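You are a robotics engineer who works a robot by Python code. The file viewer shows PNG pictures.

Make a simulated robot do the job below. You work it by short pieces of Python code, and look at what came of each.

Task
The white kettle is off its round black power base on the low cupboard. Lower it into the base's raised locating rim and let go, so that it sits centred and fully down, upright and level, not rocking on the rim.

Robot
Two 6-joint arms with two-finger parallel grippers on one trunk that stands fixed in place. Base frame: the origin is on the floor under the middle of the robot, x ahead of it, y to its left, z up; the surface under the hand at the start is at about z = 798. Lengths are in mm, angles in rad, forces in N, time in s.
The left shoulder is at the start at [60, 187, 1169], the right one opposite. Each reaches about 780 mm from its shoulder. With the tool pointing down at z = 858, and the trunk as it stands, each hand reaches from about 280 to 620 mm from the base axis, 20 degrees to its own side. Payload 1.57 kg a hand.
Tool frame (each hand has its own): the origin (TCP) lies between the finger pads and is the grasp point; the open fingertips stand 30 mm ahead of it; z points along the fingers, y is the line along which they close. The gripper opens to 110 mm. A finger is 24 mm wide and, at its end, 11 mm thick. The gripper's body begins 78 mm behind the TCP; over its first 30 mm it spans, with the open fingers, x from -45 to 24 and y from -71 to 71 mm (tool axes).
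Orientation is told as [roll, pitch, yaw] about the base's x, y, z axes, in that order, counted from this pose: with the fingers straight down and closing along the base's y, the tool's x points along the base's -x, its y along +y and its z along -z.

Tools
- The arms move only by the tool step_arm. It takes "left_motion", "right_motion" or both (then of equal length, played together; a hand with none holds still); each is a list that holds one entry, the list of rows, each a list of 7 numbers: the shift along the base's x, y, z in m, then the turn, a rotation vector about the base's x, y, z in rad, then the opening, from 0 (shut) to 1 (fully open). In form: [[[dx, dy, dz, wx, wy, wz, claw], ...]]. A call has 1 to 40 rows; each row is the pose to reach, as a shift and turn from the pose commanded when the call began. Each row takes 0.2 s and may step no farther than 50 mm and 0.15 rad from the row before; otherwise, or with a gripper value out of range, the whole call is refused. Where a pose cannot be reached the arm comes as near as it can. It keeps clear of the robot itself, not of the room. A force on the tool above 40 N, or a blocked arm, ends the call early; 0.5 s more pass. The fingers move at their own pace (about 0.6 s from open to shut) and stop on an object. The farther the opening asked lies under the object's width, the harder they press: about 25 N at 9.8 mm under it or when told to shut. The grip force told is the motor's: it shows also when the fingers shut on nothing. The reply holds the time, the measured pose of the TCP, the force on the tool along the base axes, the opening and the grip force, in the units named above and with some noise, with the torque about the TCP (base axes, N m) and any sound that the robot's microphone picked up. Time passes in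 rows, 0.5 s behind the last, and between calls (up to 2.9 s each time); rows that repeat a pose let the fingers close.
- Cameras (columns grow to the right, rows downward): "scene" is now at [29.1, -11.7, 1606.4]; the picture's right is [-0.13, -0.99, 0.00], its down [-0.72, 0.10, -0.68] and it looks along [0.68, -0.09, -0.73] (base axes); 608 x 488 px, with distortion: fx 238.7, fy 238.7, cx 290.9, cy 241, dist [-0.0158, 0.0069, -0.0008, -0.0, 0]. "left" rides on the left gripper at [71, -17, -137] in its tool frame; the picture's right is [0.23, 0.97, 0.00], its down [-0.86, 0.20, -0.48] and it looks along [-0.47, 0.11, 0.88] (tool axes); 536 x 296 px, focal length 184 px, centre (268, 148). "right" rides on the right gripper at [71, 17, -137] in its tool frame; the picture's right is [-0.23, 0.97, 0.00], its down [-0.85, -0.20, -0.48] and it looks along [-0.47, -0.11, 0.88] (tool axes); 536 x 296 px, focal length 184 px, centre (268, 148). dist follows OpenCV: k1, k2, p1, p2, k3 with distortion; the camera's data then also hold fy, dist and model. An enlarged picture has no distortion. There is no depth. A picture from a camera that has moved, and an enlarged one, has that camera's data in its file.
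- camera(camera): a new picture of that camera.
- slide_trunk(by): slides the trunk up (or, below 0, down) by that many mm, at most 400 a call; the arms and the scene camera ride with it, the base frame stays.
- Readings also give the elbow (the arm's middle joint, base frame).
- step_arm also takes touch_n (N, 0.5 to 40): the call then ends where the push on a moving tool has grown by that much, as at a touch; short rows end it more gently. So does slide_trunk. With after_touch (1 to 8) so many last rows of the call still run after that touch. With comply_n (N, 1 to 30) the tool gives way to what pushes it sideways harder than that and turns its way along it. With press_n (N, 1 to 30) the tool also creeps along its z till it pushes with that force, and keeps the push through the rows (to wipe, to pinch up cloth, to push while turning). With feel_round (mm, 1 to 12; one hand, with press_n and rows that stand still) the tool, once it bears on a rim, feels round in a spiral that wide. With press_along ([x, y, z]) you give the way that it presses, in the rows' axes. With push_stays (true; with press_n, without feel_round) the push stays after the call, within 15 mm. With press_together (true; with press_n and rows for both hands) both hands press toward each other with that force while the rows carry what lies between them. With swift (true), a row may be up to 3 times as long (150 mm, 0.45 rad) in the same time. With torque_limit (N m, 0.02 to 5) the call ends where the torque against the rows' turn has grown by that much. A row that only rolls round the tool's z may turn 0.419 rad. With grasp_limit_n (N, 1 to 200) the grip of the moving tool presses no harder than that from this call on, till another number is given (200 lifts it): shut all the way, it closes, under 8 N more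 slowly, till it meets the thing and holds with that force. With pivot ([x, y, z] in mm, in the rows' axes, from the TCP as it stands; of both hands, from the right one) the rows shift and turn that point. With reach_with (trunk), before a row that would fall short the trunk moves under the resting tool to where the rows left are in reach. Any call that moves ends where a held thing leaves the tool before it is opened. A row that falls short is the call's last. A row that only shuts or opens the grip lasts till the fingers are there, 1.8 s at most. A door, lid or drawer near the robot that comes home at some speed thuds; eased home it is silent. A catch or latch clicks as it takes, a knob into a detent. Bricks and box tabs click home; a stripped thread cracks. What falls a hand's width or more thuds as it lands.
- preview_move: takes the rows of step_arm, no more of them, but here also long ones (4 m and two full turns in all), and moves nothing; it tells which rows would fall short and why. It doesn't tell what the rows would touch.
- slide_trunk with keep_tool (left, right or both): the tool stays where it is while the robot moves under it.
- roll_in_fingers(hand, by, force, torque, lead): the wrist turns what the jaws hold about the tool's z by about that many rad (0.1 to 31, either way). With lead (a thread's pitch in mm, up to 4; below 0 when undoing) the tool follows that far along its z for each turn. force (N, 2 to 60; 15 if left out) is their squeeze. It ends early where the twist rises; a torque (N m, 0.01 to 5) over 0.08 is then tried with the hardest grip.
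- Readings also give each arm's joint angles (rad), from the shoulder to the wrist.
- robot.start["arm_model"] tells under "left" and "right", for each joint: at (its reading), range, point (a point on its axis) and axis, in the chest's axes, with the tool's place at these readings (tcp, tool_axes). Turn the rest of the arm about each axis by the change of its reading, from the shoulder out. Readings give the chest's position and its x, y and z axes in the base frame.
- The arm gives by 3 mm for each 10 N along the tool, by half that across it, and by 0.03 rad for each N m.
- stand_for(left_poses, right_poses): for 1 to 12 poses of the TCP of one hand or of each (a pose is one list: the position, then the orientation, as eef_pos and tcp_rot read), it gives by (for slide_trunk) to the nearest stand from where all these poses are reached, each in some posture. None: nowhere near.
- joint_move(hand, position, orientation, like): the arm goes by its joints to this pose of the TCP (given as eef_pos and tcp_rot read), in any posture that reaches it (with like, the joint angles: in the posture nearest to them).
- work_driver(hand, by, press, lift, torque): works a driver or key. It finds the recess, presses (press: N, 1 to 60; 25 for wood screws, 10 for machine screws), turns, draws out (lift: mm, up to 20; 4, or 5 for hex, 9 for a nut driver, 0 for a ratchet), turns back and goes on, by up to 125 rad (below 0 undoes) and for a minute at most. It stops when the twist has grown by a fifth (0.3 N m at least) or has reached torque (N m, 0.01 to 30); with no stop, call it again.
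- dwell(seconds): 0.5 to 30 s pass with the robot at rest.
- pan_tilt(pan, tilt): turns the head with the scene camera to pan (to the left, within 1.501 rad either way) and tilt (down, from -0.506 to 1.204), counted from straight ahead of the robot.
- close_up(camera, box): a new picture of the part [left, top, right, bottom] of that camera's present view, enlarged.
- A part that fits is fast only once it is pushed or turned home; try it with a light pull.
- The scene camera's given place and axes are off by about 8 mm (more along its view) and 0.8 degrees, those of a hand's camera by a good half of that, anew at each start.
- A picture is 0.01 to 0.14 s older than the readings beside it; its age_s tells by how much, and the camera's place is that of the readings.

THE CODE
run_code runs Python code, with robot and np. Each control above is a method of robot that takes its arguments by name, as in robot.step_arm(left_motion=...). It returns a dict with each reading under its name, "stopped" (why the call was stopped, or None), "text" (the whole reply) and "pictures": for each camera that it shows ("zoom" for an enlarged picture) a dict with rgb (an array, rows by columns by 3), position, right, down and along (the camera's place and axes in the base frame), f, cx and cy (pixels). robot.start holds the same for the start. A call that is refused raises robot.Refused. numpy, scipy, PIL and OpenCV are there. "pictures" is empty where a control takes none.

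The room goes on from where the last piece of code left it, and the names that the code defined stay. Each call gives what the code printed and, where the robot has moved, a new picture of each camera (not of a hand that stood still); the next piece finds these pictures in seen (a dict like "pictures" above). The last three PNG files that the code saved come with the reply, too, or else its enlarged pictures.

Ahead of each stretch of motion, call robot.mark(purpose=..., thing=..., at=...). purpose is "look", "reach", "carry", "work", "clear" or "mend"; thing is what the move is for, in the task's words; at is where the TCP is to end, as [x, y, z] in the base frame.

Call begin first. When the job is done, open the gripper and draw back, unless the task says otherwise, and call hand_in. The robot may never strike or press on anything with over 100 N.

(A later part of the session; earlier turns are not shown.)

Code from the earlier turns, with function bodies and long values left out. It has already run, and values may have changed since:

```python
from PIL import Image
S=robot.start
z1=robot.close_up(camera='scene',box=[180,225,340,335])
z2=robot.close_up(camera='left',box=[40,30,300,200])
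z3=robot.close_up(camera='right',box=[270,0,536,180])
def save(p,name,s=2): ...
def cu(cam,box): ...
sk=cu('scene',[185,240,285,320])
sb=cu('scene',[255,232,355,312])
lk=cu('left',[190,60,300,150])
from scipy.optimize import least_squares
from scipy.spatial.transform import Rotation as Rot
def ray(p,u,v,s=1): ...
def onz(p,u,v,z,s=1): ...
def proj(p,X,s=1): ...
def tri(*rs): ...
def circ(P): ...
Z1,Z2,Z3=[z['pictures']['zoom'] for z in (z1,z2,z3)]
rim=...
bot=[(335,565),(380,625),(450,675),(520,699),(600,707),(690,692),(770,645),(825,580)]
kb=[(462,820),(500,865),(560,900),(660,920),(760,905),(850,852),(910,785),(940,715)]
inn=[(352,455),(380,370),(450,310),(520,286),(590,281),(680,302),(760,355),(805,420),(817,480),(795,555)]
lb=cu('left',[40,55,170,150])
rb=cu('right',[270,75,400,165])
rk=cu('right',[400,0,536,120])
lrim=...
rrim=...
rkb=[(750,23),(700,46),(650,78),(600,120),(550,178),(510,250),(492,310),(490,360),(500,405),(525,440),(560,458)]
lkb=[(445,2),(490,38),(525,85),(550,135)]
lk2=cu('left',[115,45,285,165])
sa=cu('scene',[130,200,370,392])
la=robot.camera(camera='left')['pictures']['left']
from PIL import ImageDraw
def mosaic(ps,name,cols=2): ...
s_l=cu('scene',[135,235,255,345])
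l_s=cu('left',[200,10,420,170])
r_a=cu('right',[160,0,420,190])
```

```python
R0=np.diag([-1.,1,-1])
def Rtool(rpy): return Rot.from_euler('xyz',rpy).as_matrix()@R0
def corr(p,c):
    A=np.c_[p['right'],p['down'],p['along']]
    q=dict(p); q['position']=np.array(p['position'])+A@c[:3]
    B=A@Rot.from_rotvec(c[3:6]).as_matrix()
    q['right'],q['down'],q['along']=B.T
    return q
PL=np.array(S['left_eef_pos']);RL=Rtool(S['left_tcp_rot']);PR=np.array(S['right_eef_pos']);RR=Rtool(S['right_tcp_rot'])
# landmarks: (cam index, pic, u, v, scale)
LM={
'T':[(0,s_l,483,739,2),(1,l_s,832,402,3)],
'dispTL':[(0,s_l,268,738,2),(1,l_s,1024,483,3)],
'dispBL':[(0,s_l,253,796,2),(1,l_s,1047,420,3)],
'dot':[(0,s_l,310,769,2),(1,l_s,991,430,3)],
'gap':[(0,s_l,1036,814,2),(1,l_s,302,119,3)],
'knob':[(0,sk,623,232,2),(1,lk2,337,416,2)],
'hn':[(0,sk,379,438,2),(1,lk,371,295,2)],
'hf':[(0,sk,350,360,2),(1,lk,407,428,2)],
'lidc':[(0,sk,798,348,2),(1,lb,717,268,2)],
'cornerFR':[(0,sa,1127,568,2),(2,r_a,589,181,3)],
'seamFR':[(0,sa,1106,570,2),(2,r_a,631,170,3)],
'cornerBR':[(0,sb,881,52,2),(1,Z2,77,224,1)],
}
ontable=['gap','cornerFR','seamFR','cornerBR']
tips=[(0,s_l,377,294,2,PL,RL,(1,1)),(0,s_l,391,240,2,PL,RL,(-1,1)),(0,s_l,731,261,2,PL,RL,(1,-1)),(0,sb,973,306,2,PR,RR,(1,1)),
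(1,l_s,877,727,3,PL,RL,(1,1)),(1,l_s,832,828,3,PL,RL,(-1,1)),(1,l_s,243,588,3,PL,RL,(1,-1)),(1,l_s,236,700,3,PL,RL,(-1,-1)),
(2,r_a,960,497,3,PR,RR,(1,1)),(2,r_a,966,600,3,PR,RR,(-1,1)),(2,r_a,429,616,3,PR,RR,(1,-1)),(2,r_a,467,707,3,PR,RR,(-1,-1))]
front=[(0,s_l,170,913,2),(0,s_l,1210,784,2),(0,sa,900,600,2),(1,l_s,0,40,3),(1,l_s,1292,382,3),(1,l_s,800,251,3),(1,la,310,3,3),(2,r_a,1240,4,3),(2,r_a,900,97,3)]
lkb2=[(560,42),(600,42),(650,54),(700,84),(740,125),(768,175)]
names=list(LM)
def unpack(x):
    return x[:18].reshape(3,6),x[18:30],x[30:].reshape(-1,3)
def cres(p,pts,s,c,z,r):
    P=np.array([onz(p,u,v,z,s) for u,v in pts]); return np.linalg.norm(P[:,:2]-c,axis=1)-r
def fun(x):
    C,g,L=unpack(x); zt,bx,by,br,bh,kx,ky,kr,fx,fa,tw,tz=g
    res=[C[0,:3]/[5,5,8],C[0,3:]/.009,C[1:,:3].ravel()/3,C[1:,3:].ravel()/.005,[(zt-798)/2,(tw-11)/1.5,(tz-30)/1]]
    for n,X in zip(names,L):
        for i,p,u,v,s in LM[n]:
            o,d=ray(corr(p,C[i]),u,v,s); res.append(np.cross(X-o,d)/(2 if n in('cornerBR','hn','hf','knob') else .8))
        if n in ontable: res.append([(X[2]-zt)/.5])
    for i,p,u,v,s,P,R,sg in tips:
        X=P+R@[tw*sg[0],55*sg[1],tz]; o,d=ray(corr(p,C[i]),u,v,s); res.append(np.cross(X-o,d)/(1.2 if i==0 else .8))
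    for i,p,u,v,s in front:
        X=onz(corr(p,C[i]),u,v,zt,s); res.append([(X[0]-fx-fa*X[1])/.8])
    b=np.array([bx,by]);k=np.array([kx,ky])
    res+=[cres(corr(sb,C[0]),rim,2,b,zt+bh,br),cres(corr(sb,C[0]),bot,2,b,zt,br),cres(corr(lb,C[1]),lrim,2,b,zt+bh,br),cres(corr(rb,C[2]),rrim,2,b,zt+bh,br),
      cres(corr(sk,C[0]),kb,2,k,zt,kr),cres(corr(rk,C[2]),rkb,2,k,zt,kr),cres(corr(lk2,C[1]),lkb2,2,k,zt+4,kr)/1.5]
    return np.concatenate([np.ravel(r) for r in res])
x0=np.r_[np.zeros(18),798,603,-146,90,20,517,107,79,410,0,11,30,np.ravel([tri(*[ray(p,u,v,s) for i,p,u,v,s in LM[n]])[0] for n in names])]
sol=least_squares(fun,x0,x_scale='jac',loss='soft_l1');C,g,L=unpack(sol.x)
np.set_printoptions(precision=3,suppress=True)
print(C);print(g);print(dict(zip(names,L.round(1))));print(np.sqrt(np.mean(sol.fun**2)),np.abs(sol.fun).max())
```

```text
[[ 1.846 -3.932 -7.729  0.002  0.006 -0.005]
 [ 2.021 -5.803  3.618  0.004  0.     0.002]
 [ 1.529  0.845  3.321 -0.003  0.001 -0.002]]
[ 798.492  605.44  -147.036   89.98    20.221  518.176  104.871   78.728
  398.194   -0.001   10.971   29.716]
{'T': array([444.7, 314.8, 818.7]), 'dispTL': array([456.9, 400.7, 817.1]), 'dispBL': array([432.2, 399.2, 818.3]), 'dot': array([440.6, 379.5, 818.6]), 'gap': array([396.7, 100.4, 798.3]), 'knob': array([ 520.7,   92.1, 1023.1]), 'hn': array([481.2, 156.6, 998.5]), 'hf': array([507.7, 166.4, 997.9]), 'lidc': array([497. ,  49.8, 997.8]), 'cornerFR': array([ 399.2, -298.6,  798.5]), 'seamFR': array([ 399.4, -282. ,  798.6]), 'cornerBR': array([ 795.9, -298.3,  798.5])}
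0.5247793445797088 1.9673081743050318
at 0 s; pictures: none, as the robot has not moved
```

```python
zt=g[0];B=g[1:3].copy();K=g[5:7].copy()
Ld=dict(zip(names,L))
h=(Ld['hn']+Ld['hf'])/2; d=h[:2]-K; print('hinge dir',np.degrees(np.arctan2(d[1],d[0])),np.linalg.norm(d))
skc=corr(sk,C[0]);lkc=corr(lk,C[1])
outer=[(352,413),(300,430),(250,448),(210,466),(170,500),(142,540),(132,585),(145,630),(170,690),(195,750),(215,785),(250,808),(300,815),(370,802),(450,778)]
inner=[(400,488),(350,503),(300,520),(260,542),(235,562),(229,580),(245,630),(265,690),(280,737),(310,738),(370,722),(427,706)]
lsil=[(392,278),(450,269),(520,260),(590,247),(640,232),(418,383),(480,376),(560,365),(630,348),(690,325),(725,295),(738,250),(740,195),(728,162),(690,144),(620,147),(545,156),(555,228),(620,223),(655,195),(668,165)]
def plane_pts(p,pts,ang,s=2):
    e=np.array([np.cos(ang),np.sin(ang),0]);n=np.array([-e[1],e[0],0]);out=[]
    for u,v in pts:
        o,dd=ray(p,u,v,s);X=o+dd*((np.r_[K,0]-o)@n)/(dd@n);out.append([(X-np.r_[K,0])@e,X[2]])
    return np.array(out)
mid=[(376,450),(300,475),(235,503),(195,540),(181,585),(200,640),(225,710),(248,762),(300,777),(370,762),(440,742)]
M=plane_pts(skc,mid,np.radians(111));print(M)
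from scipy.interpolate import PchipInterpolator
def hres(x):
    ang,rad,rad2=x[:3];P=x[3:].reshape(-1,2);e=np.array([np.cos(ang),np.sin(ang),0])
    Q=PchipInterpolator(np.arange(len(P)),P)(np.linspace(-.3,len(P)-.7,400));X=np.r_[K,0]+Q[:,:1]*e+Q[:,1:]*[0,0,1]
    r=[]
    for p,pts,rr in((skc,outer+inner,rad),(lkc,lsil,rad2)):
        for u,v in pts:
            o,dd=ray(p,u,v,2);r.append(np.linalg.norm(np.cross(X-o,dd),axis=1).min()-rr)
    return np.r_[r,(P-plane_pts(skc,mid,ang)).ravel()*.2]
hs=least_squares(hres,np.r_[np.radians(111),11,11,M.ravel()]);print(np.degrees(hs.x[0]),hs.x[1:3],hs.x[3:].reshape(-1,2).round(1),np.abs(hs.fun).max())
print('glass',tri(ray(skc,737,110,2),ray(corr(Z3,C[2]),422,245)))
print('switch',onz(lkc,550,460,815,2))
```

```text
hinge dir 112.73106540917892 61.421853144853614
[[ 63.558 973.525]
 [ 83.421 975.693]
 [100.747 974.913]
 [113.375 966.637]
 [121.295 950.819]
 [123.229 924.653]
 [125.641 889.315]
 [126.492 860.669]
 [115.836 842.562]
 [ 96.73  834.86 ]
 [ 76.537 829.488]]
112.36655942337978 [11.232 10.556] [[ 63.8 975.2]
 [ 84.5 978.4]
 [100.6 977.7]
 [113.2 970.1]
 [121.7 955.8]
 [122.9 928.4]
 [125.3 893.5]
 [125.8 866. ]
 [113.  845.2]
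 [ 96.1 838.1]
 [ 76.2 832.6]] 6.389126498414883
glass (array([680.198,  79.535, 887.585]), [1.5, 1.5])
switch [587.757 191.823 815.   ]
at 0 s; pictures: none, as the robot has not moved
```

```python
ang=np.radians(112.5); rg=122
def ev(a): return np.array([np.cos(a),np.sin(a),0])
G=np.r_[K,922]+rg*ev(ang); print(G)
def row(P,yaw,c,P0=PL,y0=0.002): return [*((np.array(P)-P0)/1000),0,0,yaw-y0,c]
for dd in (15,25,35):
    a2=ang+np.radians(dd); T=np.r_[B,935]+rg*ev(a2)
    rows=[row(G+[0,0,110],ang-np.pi,.55),row(G,ang-np.pi,.55),row(G+[0,0,55],ang-np.pi,.2),row(T+[0,0,42],a2-np.pi,.2),row(T,a2-np.pi,.2),row(T+[15,-10,0],a2-np.pi,.2),row(T+[0,0,130],a2-np.pi,.5)]
    print(dd,T,robot.preview_move(left_motion=[rows])['text'])
    print(robot.stand_for(left_poses=[[*G,0,0,ang-np.pi],[*T,0,0,a2-np.pi],[*(T+[0,0,130]),0,0,a2-np.pi]])['text'])
```

```text
[471.488 217.584 922.   ]
15 [531.171 -50.247 935.   ] left hand would fall short: row 7 (row 7: the arm is stretched; short by 11.0 mm and 0.0 rad; the last pose is in reach with the trunk moved by 50.0 mm; with reach_with the robot looks for a place from which the rows are in reach)
by: None
25 [515.492 -64.614 935.   ] every row is in reach
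by: None
35 [502.546 -81.486 935.   ] every row is in reach
by: None
at 0 s; pictures: scene
```

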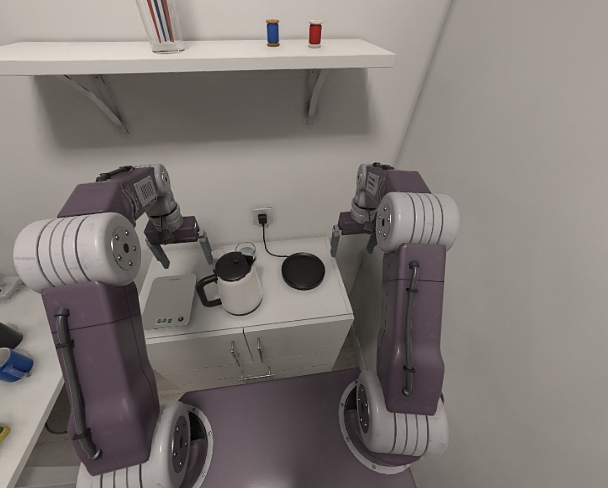

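```python
def ss(t): t=np.clip(t,0,1); return t*t*(3-2*t)
cmdP=PL.copy(); cmdR=RL.copy()
def play(poses,**kw):
    global cmdP,cmdR,last
    rows=[[*map(float,(np.array(P)-cmdP)/1000),*map(float,Rot.from_matrix(R@cmdR.T).as_rotvec()),float(c)] for P,R,c in poses]
    r=robot.step_arm(left_motion=[rows],**kw); last=r
    if r['stopped'] is None: cmdP=np.array(poses[-1][0],float);cmdR=poses[-1][1]
    else: cmdP=np.array(r['left_eef_pos']);cmdR=Rtool(r['left_tcp_rot'])
    print('\n'.join(l for l in r['text'].split('\n') if not l.startswith(('right_','chest axes','head','trunk'))), '\nstopped:',r['stopped'])
    return r
yg=ang-np.pi
A=G+[0,0,105]; N=13
robot.mark(purpose='reach',thing='white kettle (handle)',at=[float(v) for v in G])
r=play([(PL+(A-PL)*ss(i/N),Rtool([0,0,0.002+(yg-0.002)*ss(i/N)]),1-.45*ss(i/N)) for i in range(1,N+1)])
l1=cu('left',[150,40,390,220]); l1c=corr(l1,C[1])
im=Image.fromarray(l1['rgb']).resize((536*3,296*3),Image.BICUBIC);dr=ImageDraw.Draw(im)
HP=hs.x[3:].reshape(-1,2); nn=ev(ang+np.pi/2)
for off in (-10.7,0,10.7):
    for u,v in proj(l1c,np.r_[K,0]+HP[:,:1]*ev(ang)+HP[:,1:]*[0,0,1]+off*nn,3): dr.ellipse([u-3,v-3,u+3,v+3],fill='red')
im.save('l1.png')
```

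```text
time: 3.5
left_eef_pos: [470.4, 217.4, 1027.5]
left_tcp_rot: [0.002, -0.004, -1.181]
left_contact_force: [-0.2, -0.3, 0.2]
left_moment: [0.02, -0.02, 0.01]
left_width: 61.1
left_grasp_force: 0.1
left_joint angles: [0.075, 0.579, 0.0, 1.611, 0.003, 0.948, -1.258]
left_elbow: [244.8, 201.4, 1389.9]
left joints allow a turn about the tool's z of: [1.745, -4.189]
chest position: [1.9, -0.4, 1169.0] 
stopped: None
at 4 s; pictures: scene, left, l1.png
```

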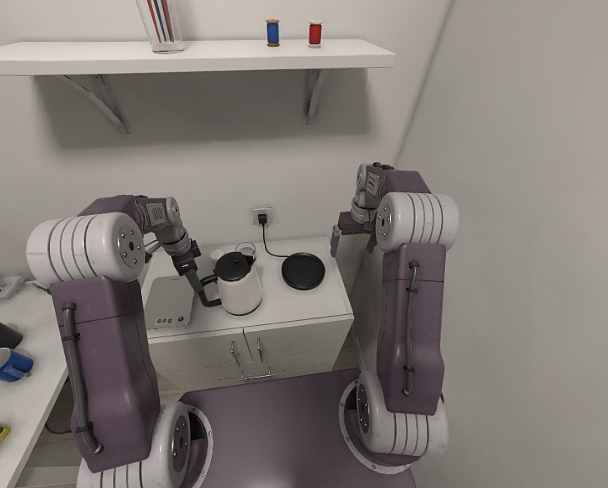

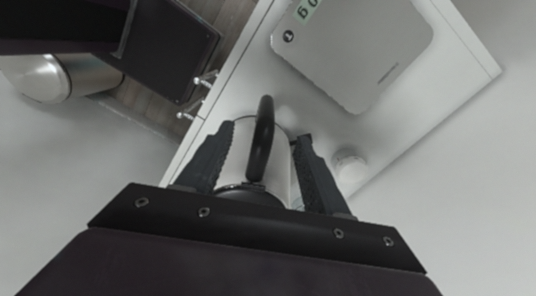

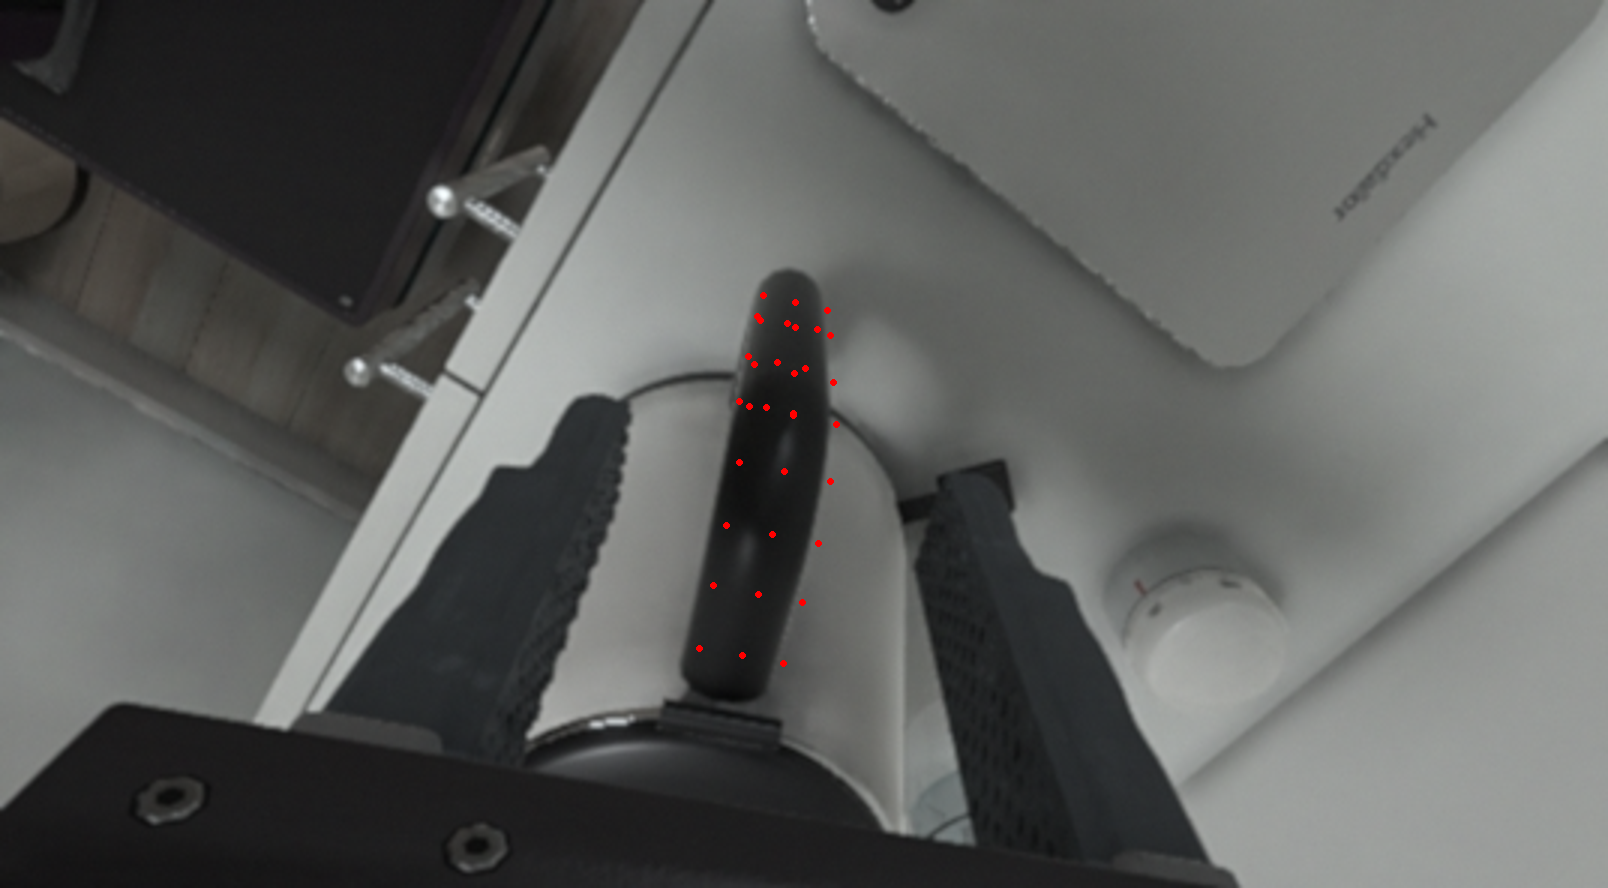

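```python
l2=cu('left',[180,0,400,130]); save(l2,'l2.png',3)
s2=cu('scene',[150,225,280,325]); save(s2,'s2.png',2)
P1=np.array(last['left_eef_pos']);R1=Rtool(last['left_tcp_rot'])
for n in ('gap','hn','hf'): print(n,proj(l1c,Ld[n],3))
for n in ('gap','T','dot'): print(n,proj(corr(l2,C[1]),Ld[n],3))
for sg in ((1,1),(-1,1),(1,-1),(-1,-1)): print(sg,proj(l1c,P1+R1@[11*sg[0],30.5*sg[1],29.7],3),proj(corr(s2,C[0]),P1+R1@[11*sg[0],30.5*sg[1],29.7],2))
```

```text
gap [[485.904 395.917]]
hn [[673.232 712.513]]
hf [[793.531 735.094]]
gap [[226.519 821.057]]
T [[799.415 248.277]]
dot [[974.521 -56.688]]
(1, 1) [[952.868 471.18 ]] [[372.9   487.598]]
(-1, 1) [[920.469 565.704]] [[438.73  460.901]]
(1, -1) [[643.857 405.098]] [[420.189 625.391]]
(-1, -1) [[627.646 506.762]] [[488.834 595.893]]
at 4 s; pictures: l2.png, s2.png
```

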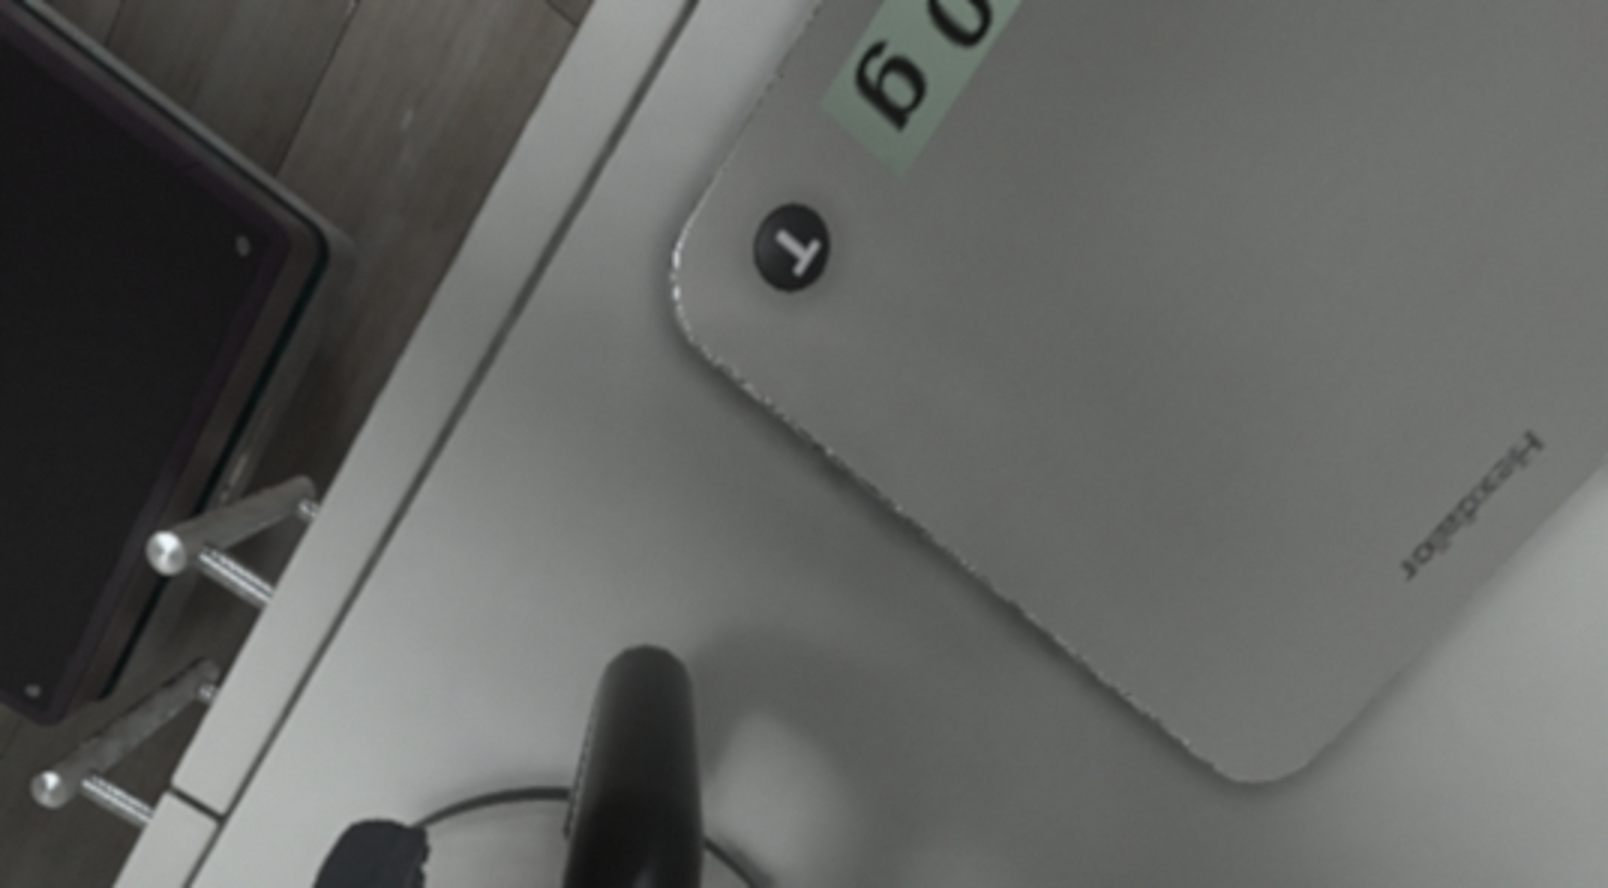

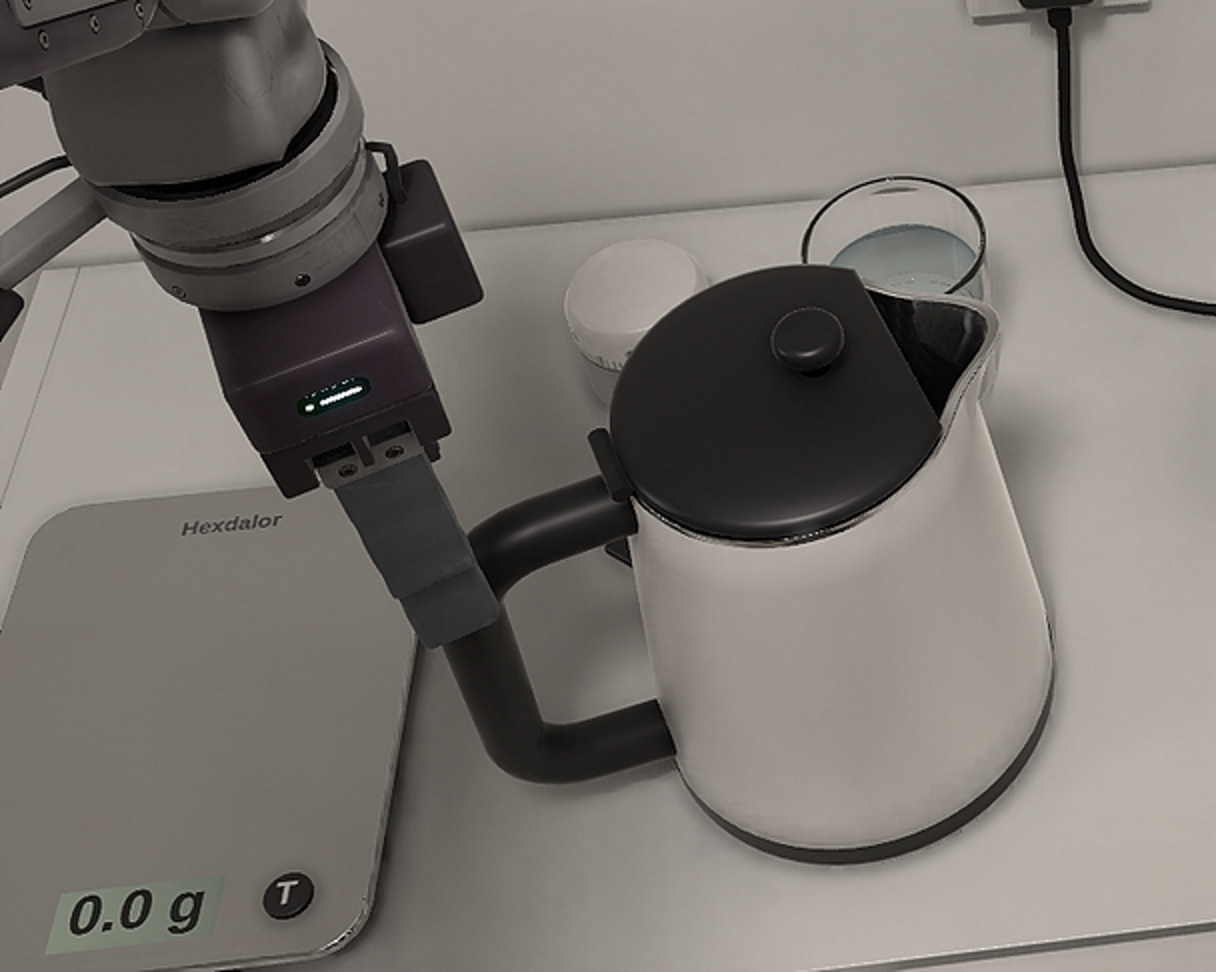

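```python
Rg=Rtool([0,0,yg]); G=np.r_[K,922]+122*ev(ang)+[0.5,0,0]; N=8
A=cmdP.copy()
robot.mark(purpose='reach',thing='white kettle (handle)',at=[float(v) for v in G])
poses=[(A+(G-A)*ss(i/N),Rg,.55-.2*ss(i/N)) for i in range(1,N+1)]+[(G,Rg,0.0)]
r=play(poses)
s3=cu('scene',[150,225,280,325]); save(s3,'s3.png',2)
l3=cu('left',[150,60,390,240]); save(l3,'l3.png',2)
r3=cu('right',[400,0,536,120]); save(r3,'r3.png',2)
```

```text
time: 6.2
left_eef_pos: [469.7, 216.5, 922.7]
left_tcp_rot: [-0.004, -0.001, -1.181]
left_contact_force: [0.7, -0.3, 0.3]
left_moment: [-0.01, -0.03, -0.02]
left_width: 24.0
left_grasp_force: 25.0
left_joint angles: [0.077, 0.801, 0.0, 1.676, 0.005, 0.665, -1.262]
left_elbow: [287.6, 204.3, 1345.6]
left joints allow a turn about the tool's z of: [1.745, -4.189]
chest position: [2.0, -0.4, 1169.0] 
stopped: None
at 6 s; pictures: scene, left, s3.png, l3.png, r3.png
```

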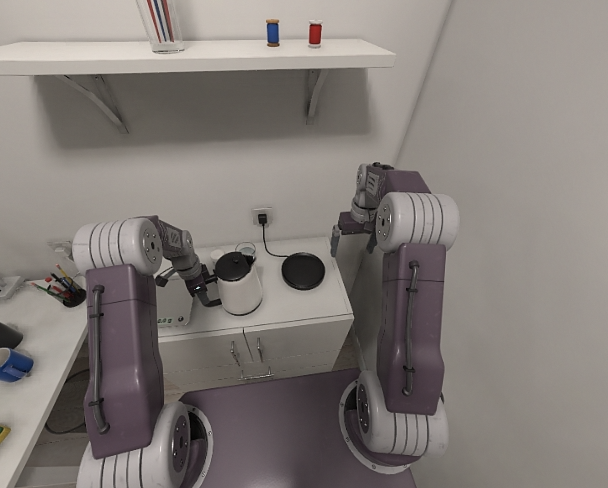

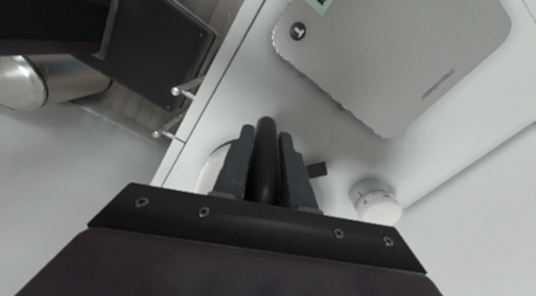

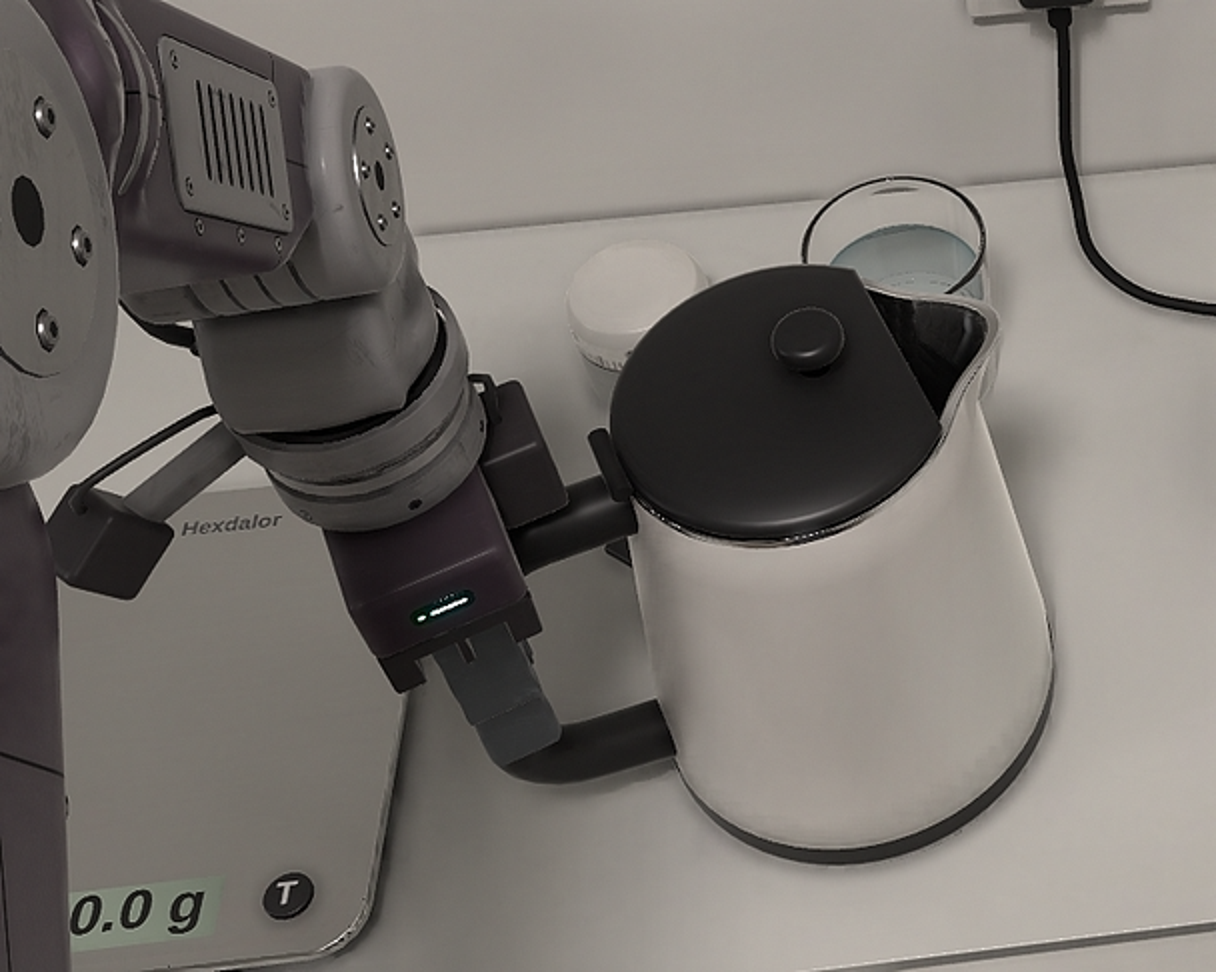

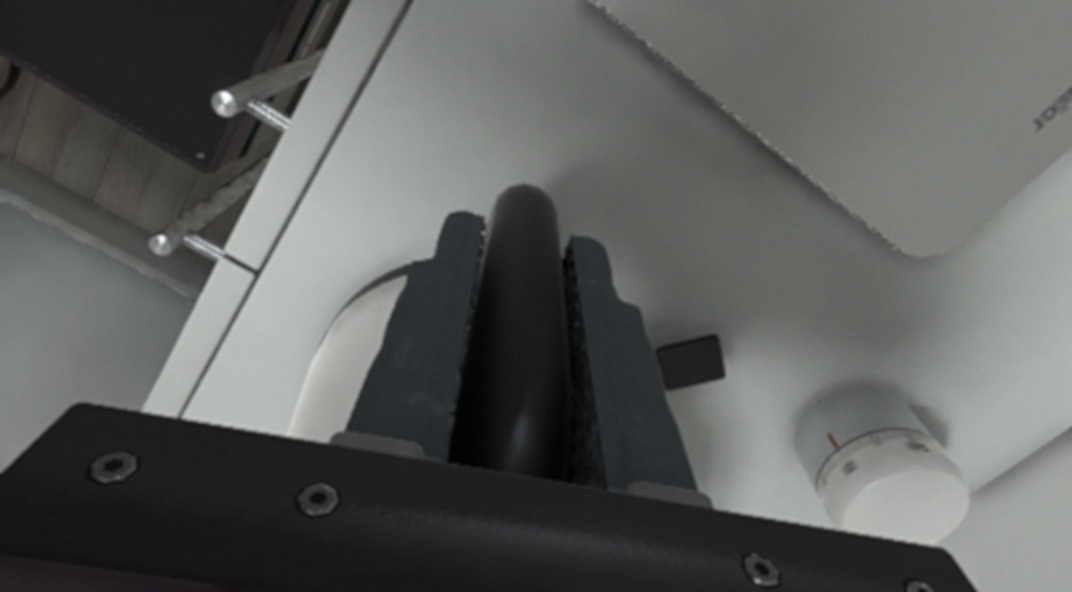

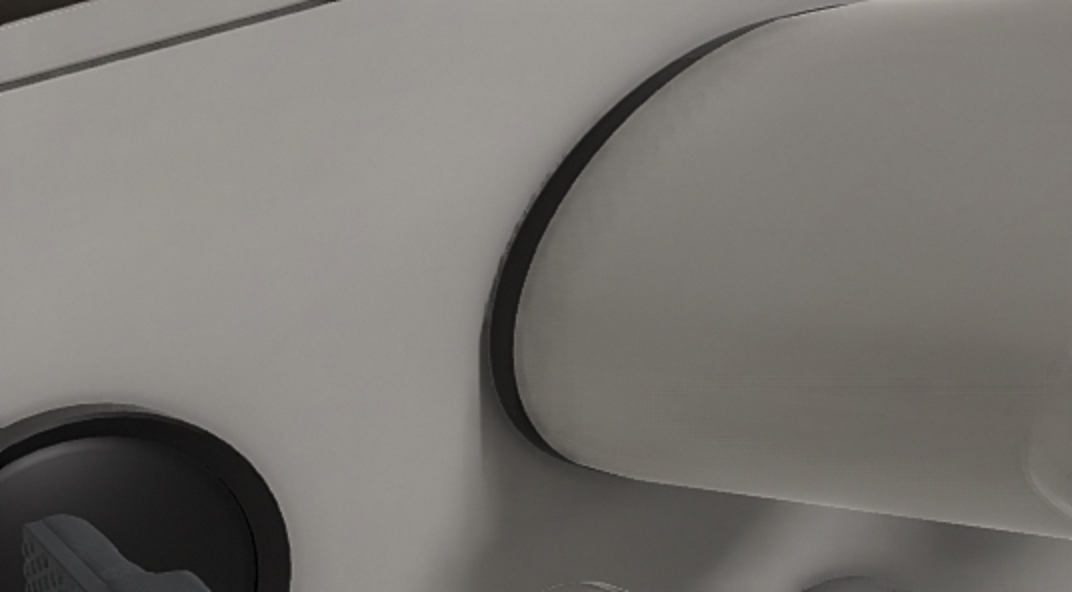

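```python
Pg=np.array(last['left_eef_pos']);Rgm=Rtool(last['left_tcp_rot'])
kb_t=Rgm.T@(np.r_[K,zt]-Pg); kz_t=Rgm.T@[0,0,1]
def Rk(a,t): return Rot.from_rotvec(t*ev(a+np.pi/2)).as_matrix()@Rtool([0,0,a-np.pi])
a2=ang+np.radians(27); T=np.r_[B,935]+122*ev(a2)
robot.mark(purpose='carry',thing='white kettle',at=[float(v) for v in T])
N=7
r=play([(G+[0,0,40*ss(i/N)],Rk(ang,.025*ss(i/N*1.6)),0) for i in range(1,N+1)])
def kpose():
    P=np.array(last['left_eef_pos']);R=Rtool(last['left_tcp_rot']);return P+R@kb_t,R@kz_t
print(kpose())
s4=cu('scene',[150,225,280,325]); save(s4,'s4.png',2)
l4=cu('left',[150,60,390,240]); save(l4,'l4.png',2)
r4=cu('right',[400,0,536,120]); save(r4,'r4.png',2)
```

```text
time: 8.1
left_eef_pos: [471.1, 218.0, 962.9]
left_tcp_rot: [-0.004, -0.026, -1.183]
left_contact_force: [-0.1, -0.7, -6.1]
left_moment: [0.07, 0.08, -0.08]
left_width: 24.1
left_grasp_force: 25.0
left_joint angles: [0.091, 0.702, 0.0, 1.676, 0.038, 0.759, -1.3]
left_elbow: [269.3, 205.8, 1365.6]
left joints allow a turn about the tool's z of: [1.571, -4.189]
chest position: [3.6, 0.4, 1170.0] 
stopped: None
(array([520.512, 103.435, 841.773]), array([-0.009,  0.023,  1.   ]))
at 8 s; pictures: scene, left, s4.png, l4.png, r4.png
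```

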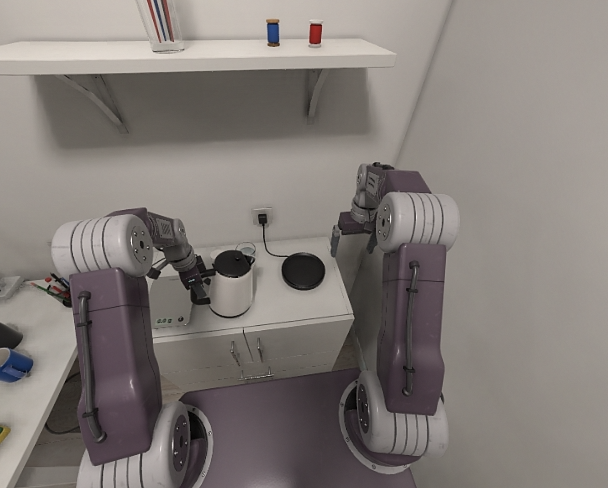

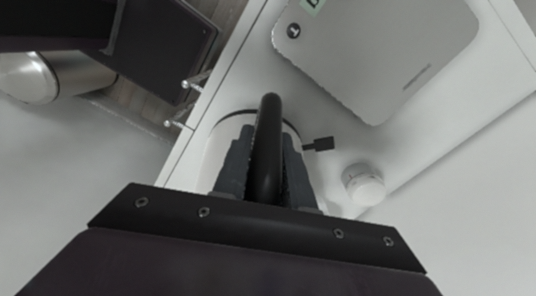

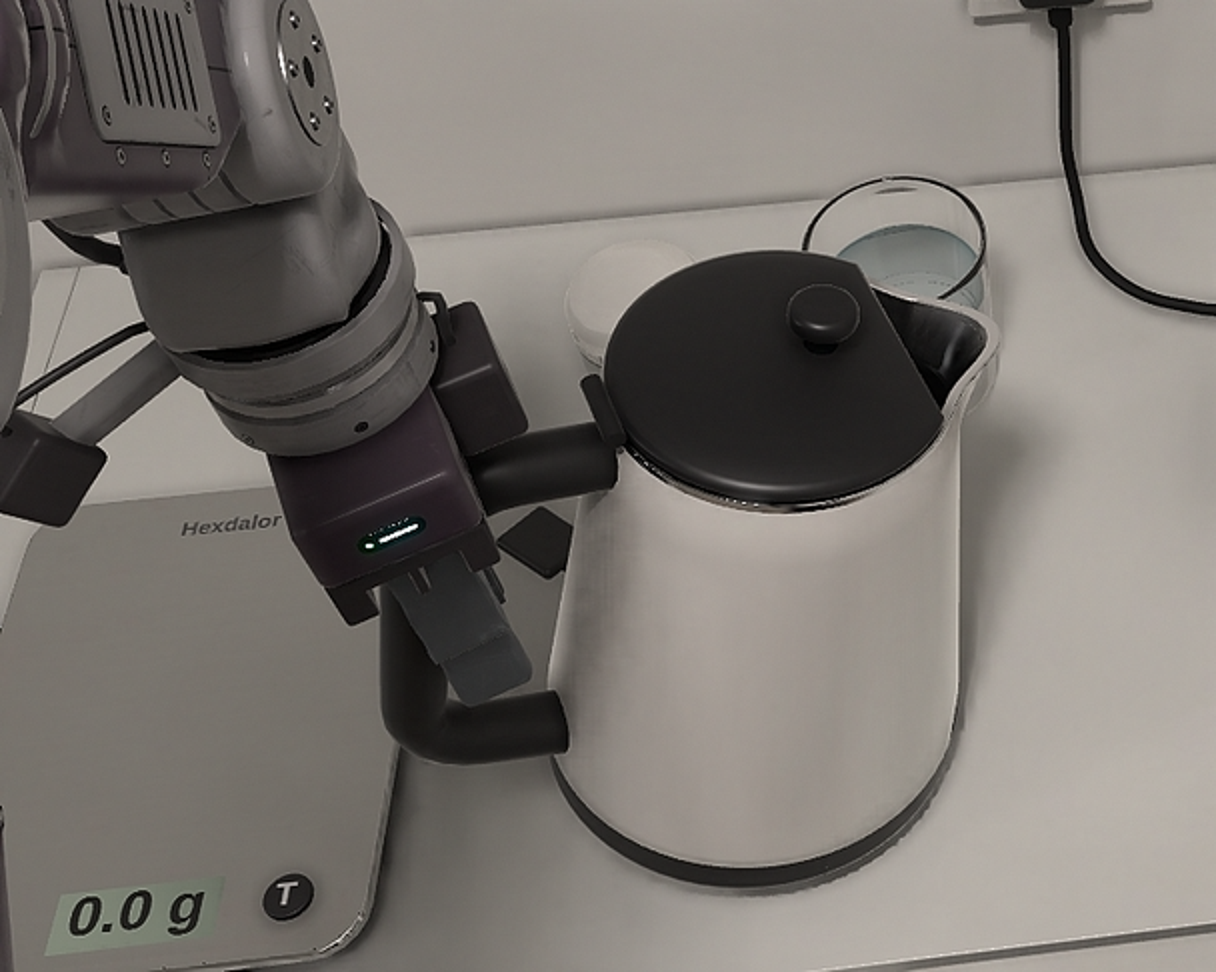

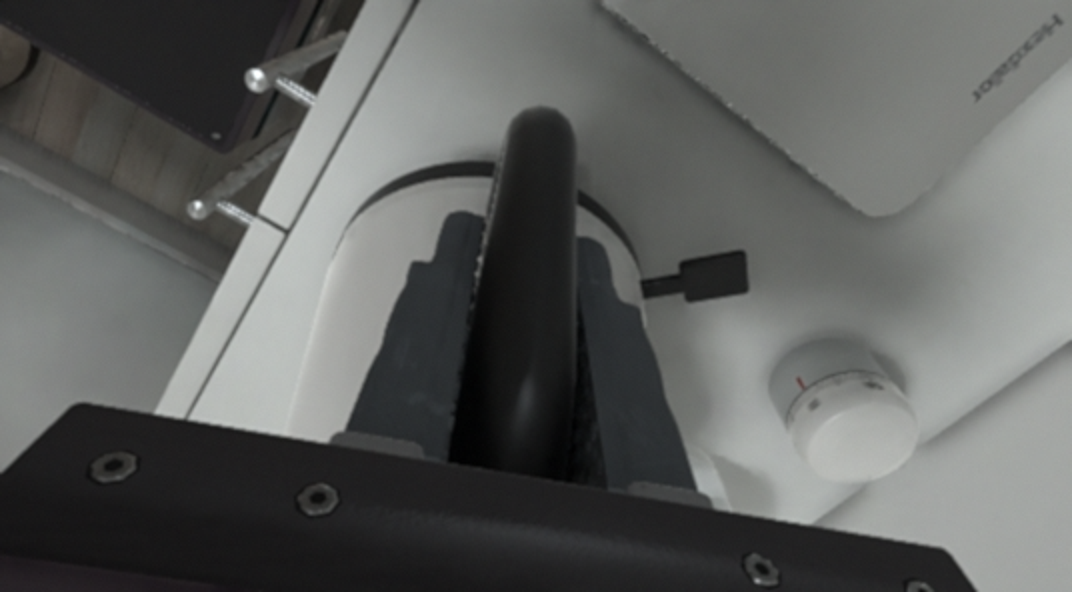

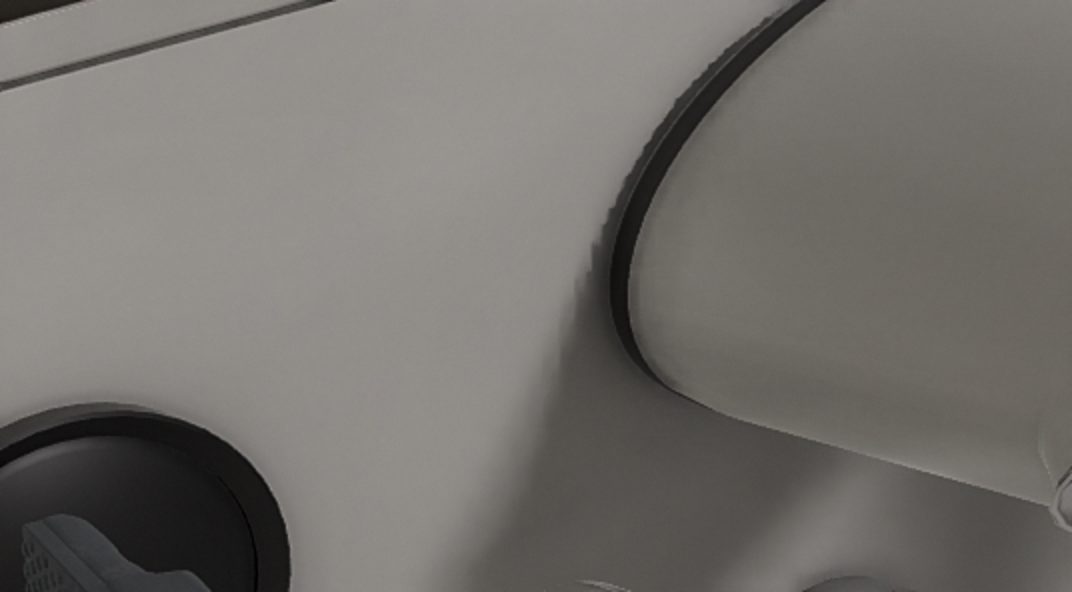

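```python
print(s3['position'],s4['position'],s3['along'],s4['along'],r3['position'],r4['position'])
# kettle frame: origin bottom centre, x toward handle, z up
RK0=np.c_[ev(ang),ev(ang+np.pi/2),[0,0,1]]; OK0=np.r_[K,zt]
s3c=corr(s3,C[0])
def tok(X): return RK0.T@(X-OK0)
KM={'hn':tok(onz(s3c,621,495,998.5,2)),'hf':tok(onz(s3c,598,435,998.2,2)),'knob':tok(onz(s3c,808,336,1023.1,2)),'lc1':tok(onz(s3c,942,427,997.8,2)),'lc2':tok(onz(s3c,855,269,999,2))}
print(KM)
def circ_res(p,pts,s,O,R,z,rad):
    out=[]
    for u,v in pts:
        o,d=ray(p,u,v,s);o=R.T@(o-O);d=R.T@d;X=o+d*(z-o[2])/d[2];out.append(np.hypot(X[0],X[1])-rad)
    return np.array(out)
def fitk(lms,circs,x0):
    def f(x):
        O=x[:3];R=Rot.from_euler('xyz',x[3:]).as_matrix();r=[]
        for p,n,u,v,s in lms:
            o,d=ray(p,u,v,s);r.append(np.cross(O+R@KM[n]-o,d))
        for p,pts,s in circs: r.append(circ_res(p,pts,s,O,R,0,78.7))
        return np.concatenate(r)
    s=least_squares(f,x0,x_scale=[1,1,1,.01,.01,.01]);print('kettle',s.x[:3],np.degrees(s.x[3:]),'rms',np.sqrt(np.mean(s.fun**2)))
    return s.x[:3],Rot.from_euler('xyz',s.x[3:]).as_matrix()
O4,R4=fitk([(s3c,'hn',613,440,2),(s3c,'hf',590,381,2),(s3c,'knob',823,311,2),(s3c,'lc1',945,416,2),(s3c,'lc2',859,264,2)],
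 [(s3c,[(562,795),(600,838),(660,872),(735,886),(810,873),(880,833),(930,775)],2),(corr(r3,C[2]),[(797,2),(740,49),(690,104),(645,165),(618,225),(610,280),(616,330),(640,370)],2)],np.r_[OK0,0,0,ang])
P4=np.array(last['left_eef_pos']);Rt4=Rtool(last['left_tcp_rot'])
# tool in kettle frame before / after
pa,Ra=tok(Pg),RK0.T@Rgm; pb,Rb=R4.T@(P4-O4),R4.T@Rt4
print(pa,pb,np.degrees(Rot.from_matrix(Rb@Ra.T).as_rotvec()))
q=np.linalg.lstsq((Ra-Rb)[:,[0,2]],pb-pa,rcond=None)[0];print('pivot tool x,z',q,'kettle',pa+Ra@[q[0],0,q[1]])
# body radius from silhouettes
def sil(p,u,v,s,O,R):
    o,d=ray(p,u,v,s);o=R.T@(o-O);d=R.T@d
    t=np.linspace(100,1200,4000);X=o+t[:,None]*d;rr=np.hypot(X[:,0],X[:,1]);i=np.argmin(rr+.09*X[:,2]);return round(rr[i],1),round(X[i,2],1)
print([sil(skc,u,v,2,OK0,RK0) for u,v in [(391,505),(398,550),(407,600),(418,655),(427,700),(870,385),(890,450),(912,520),(932,585)]])
o,d=ray(corr(s_l,C[0]),652,57,2);X=o+d*((PL[1]-55)-o[1])/d[1];print('finger root',RL.T@(X-PL))
o,d=ray(corr(la,C[1]),440,535,3);X=o+d*((PL[1]-55)-o[1])/d[1];print('finger root',RL.T@(X-PL))
sp=cu('scene',[225,245,275,285]); im=Image.fromarray((255*(sp['rgb']/255.)**.5).astype('uint8'));im.save('sp.png')
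```

```text
[  29.3  -11.7 1606.4] [  30.5  -11.1 1606.4] [ 0.678 -0.09  -0.73 ] [ 0.677 -0.09  -0.73 ] [ 421.2 -259.  1201.8] [ 422.2 -258.5 1201.3]
{'hn': array([ 61.984,  15.028, 200.008]), 'hf': array([ 61.001, -13.139, 199.708]), 'knob': array([-13.175,   2.379, 224.608]), 'lc1': array([-42.424,  41.716, 199.308]), 'lc2': array([-43.218, -38.93 , 200.508])}
kettle [503.075 146.815 814.527] [  0.12  -13.667 112.457] rms 0.9001514167916979
[121.683   2.067 124.208] [110.851   2.621 125.736] [-0.123 15.1   -0.087]
pivot tool x,z [  0.324 -41.612] kettle [122.048   1.9   165.819]
[(np.float64(65.5), np.float64(139.4)), (np.float64(68.2), np.float64(118.3)), (np.float64(70.9), np.float64(93.8)), (np.float64(73.7), np.float64(65.5)), (np.float64(76.1), np.float64(41.2)), (np.float64(70.0), np.float64(129.8)), (np.float64(72.8), np.float64(95.7)), (np.float64(76.0), np.float64(56.3)), (np.float64(79.1), np.float64(17.2))]
finger root [  8.092 -54.984 -63.627]
finger root [ 15.916 -54.968 -68.096]
at 8 s; pictures: sp.png
```

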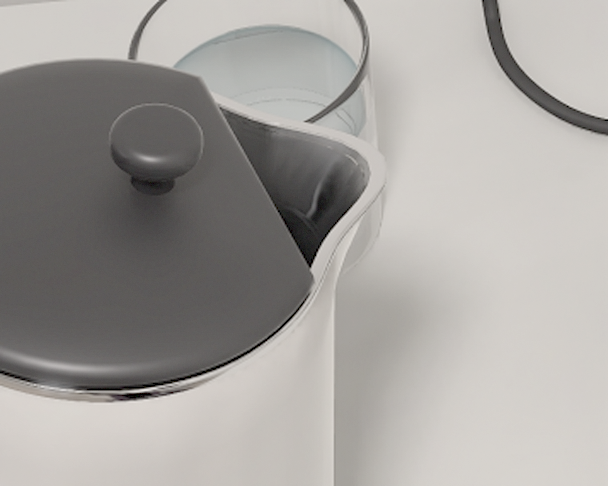

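```python
piv_t=np.array([-2,0,-42.])
PV=cmdP+cmdR@piv_t; print(PV)
def rows_of(poses): return [[*map(float,(np.array(P)-cmdP)/1000),*map(float,Rot.from_matrix(R@cmdR.T).as_rotvec()),float(c)] for P,R,c in poses]
th1=np.radians(35); N=14; poses=[]
for i in range(1,N+1):
    s=ss(i/N);R=Rk(ang,.025+(th1-.025)*s);poses.append((PV+[0,0,10*ss((s-.6)/.4)]-R@piv_t,R,0))
Pe,Re,_=poses[-1]; dB=np.r_[B-K,0]
print(robot.preview_move(left_motion=[rows_of(poses+[(Pe+[0,-150,0],Re,0),(Pe+dB,Re,0),(Pe+dB-[0,0,45],Rk(ang,th1+.1),0),(Pe+dB-[0,0,40]-130*Re[:,2],Re,0)])])['text'])
print(Pe)
```

```text
[ 472.352  216.707 1004.037]
every row is in reach
[480.944 195.964 978.485]
at 8 s; pictures: scene
```

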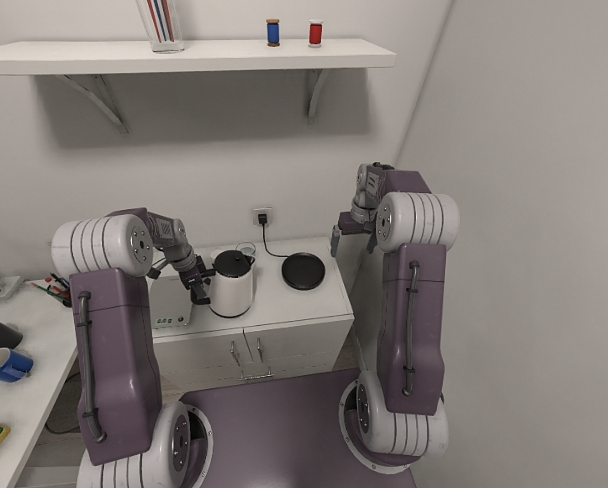

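```python
robot.mark(purpose='mend',thing='white kettle',at=[float(v) for v in Pe])
r=play(poses)
s5=cu('scene',[150,215,280,315]); save(s5,'s5.png',2)
l5=cu('left',[150,40,390,220]); save(l5,'l5.png',2)
r5=cu('right',[400,0,536,120]); save(r5,'r5.png',2)
```

```text
time: 11.2
left_eef_pos: [480.8, 197.1, 977.2]
left_tcp_rot: [-0.001, -0.593, -1.177]
left_contact_force: [0.3, 0.5, -11.9]
left_moment: [0.75, 0.28, -0.04]
left_width: 24.0
left_grasp_force: 24.8
left_joint angles: [0.353, 0.71, 0.0, 1.792, 0.871, 0.82, -2.199]
left_elbow: [259.0, 261.8, 1364.5]
left joints allow a turn about the tool's z of: [0.698, -5.236]
chest position: [4.1, 0.7, 1170.0] 
stopped: None
at 11 s; pictures: scene, left, s5.png, l5.png, r5.png
```

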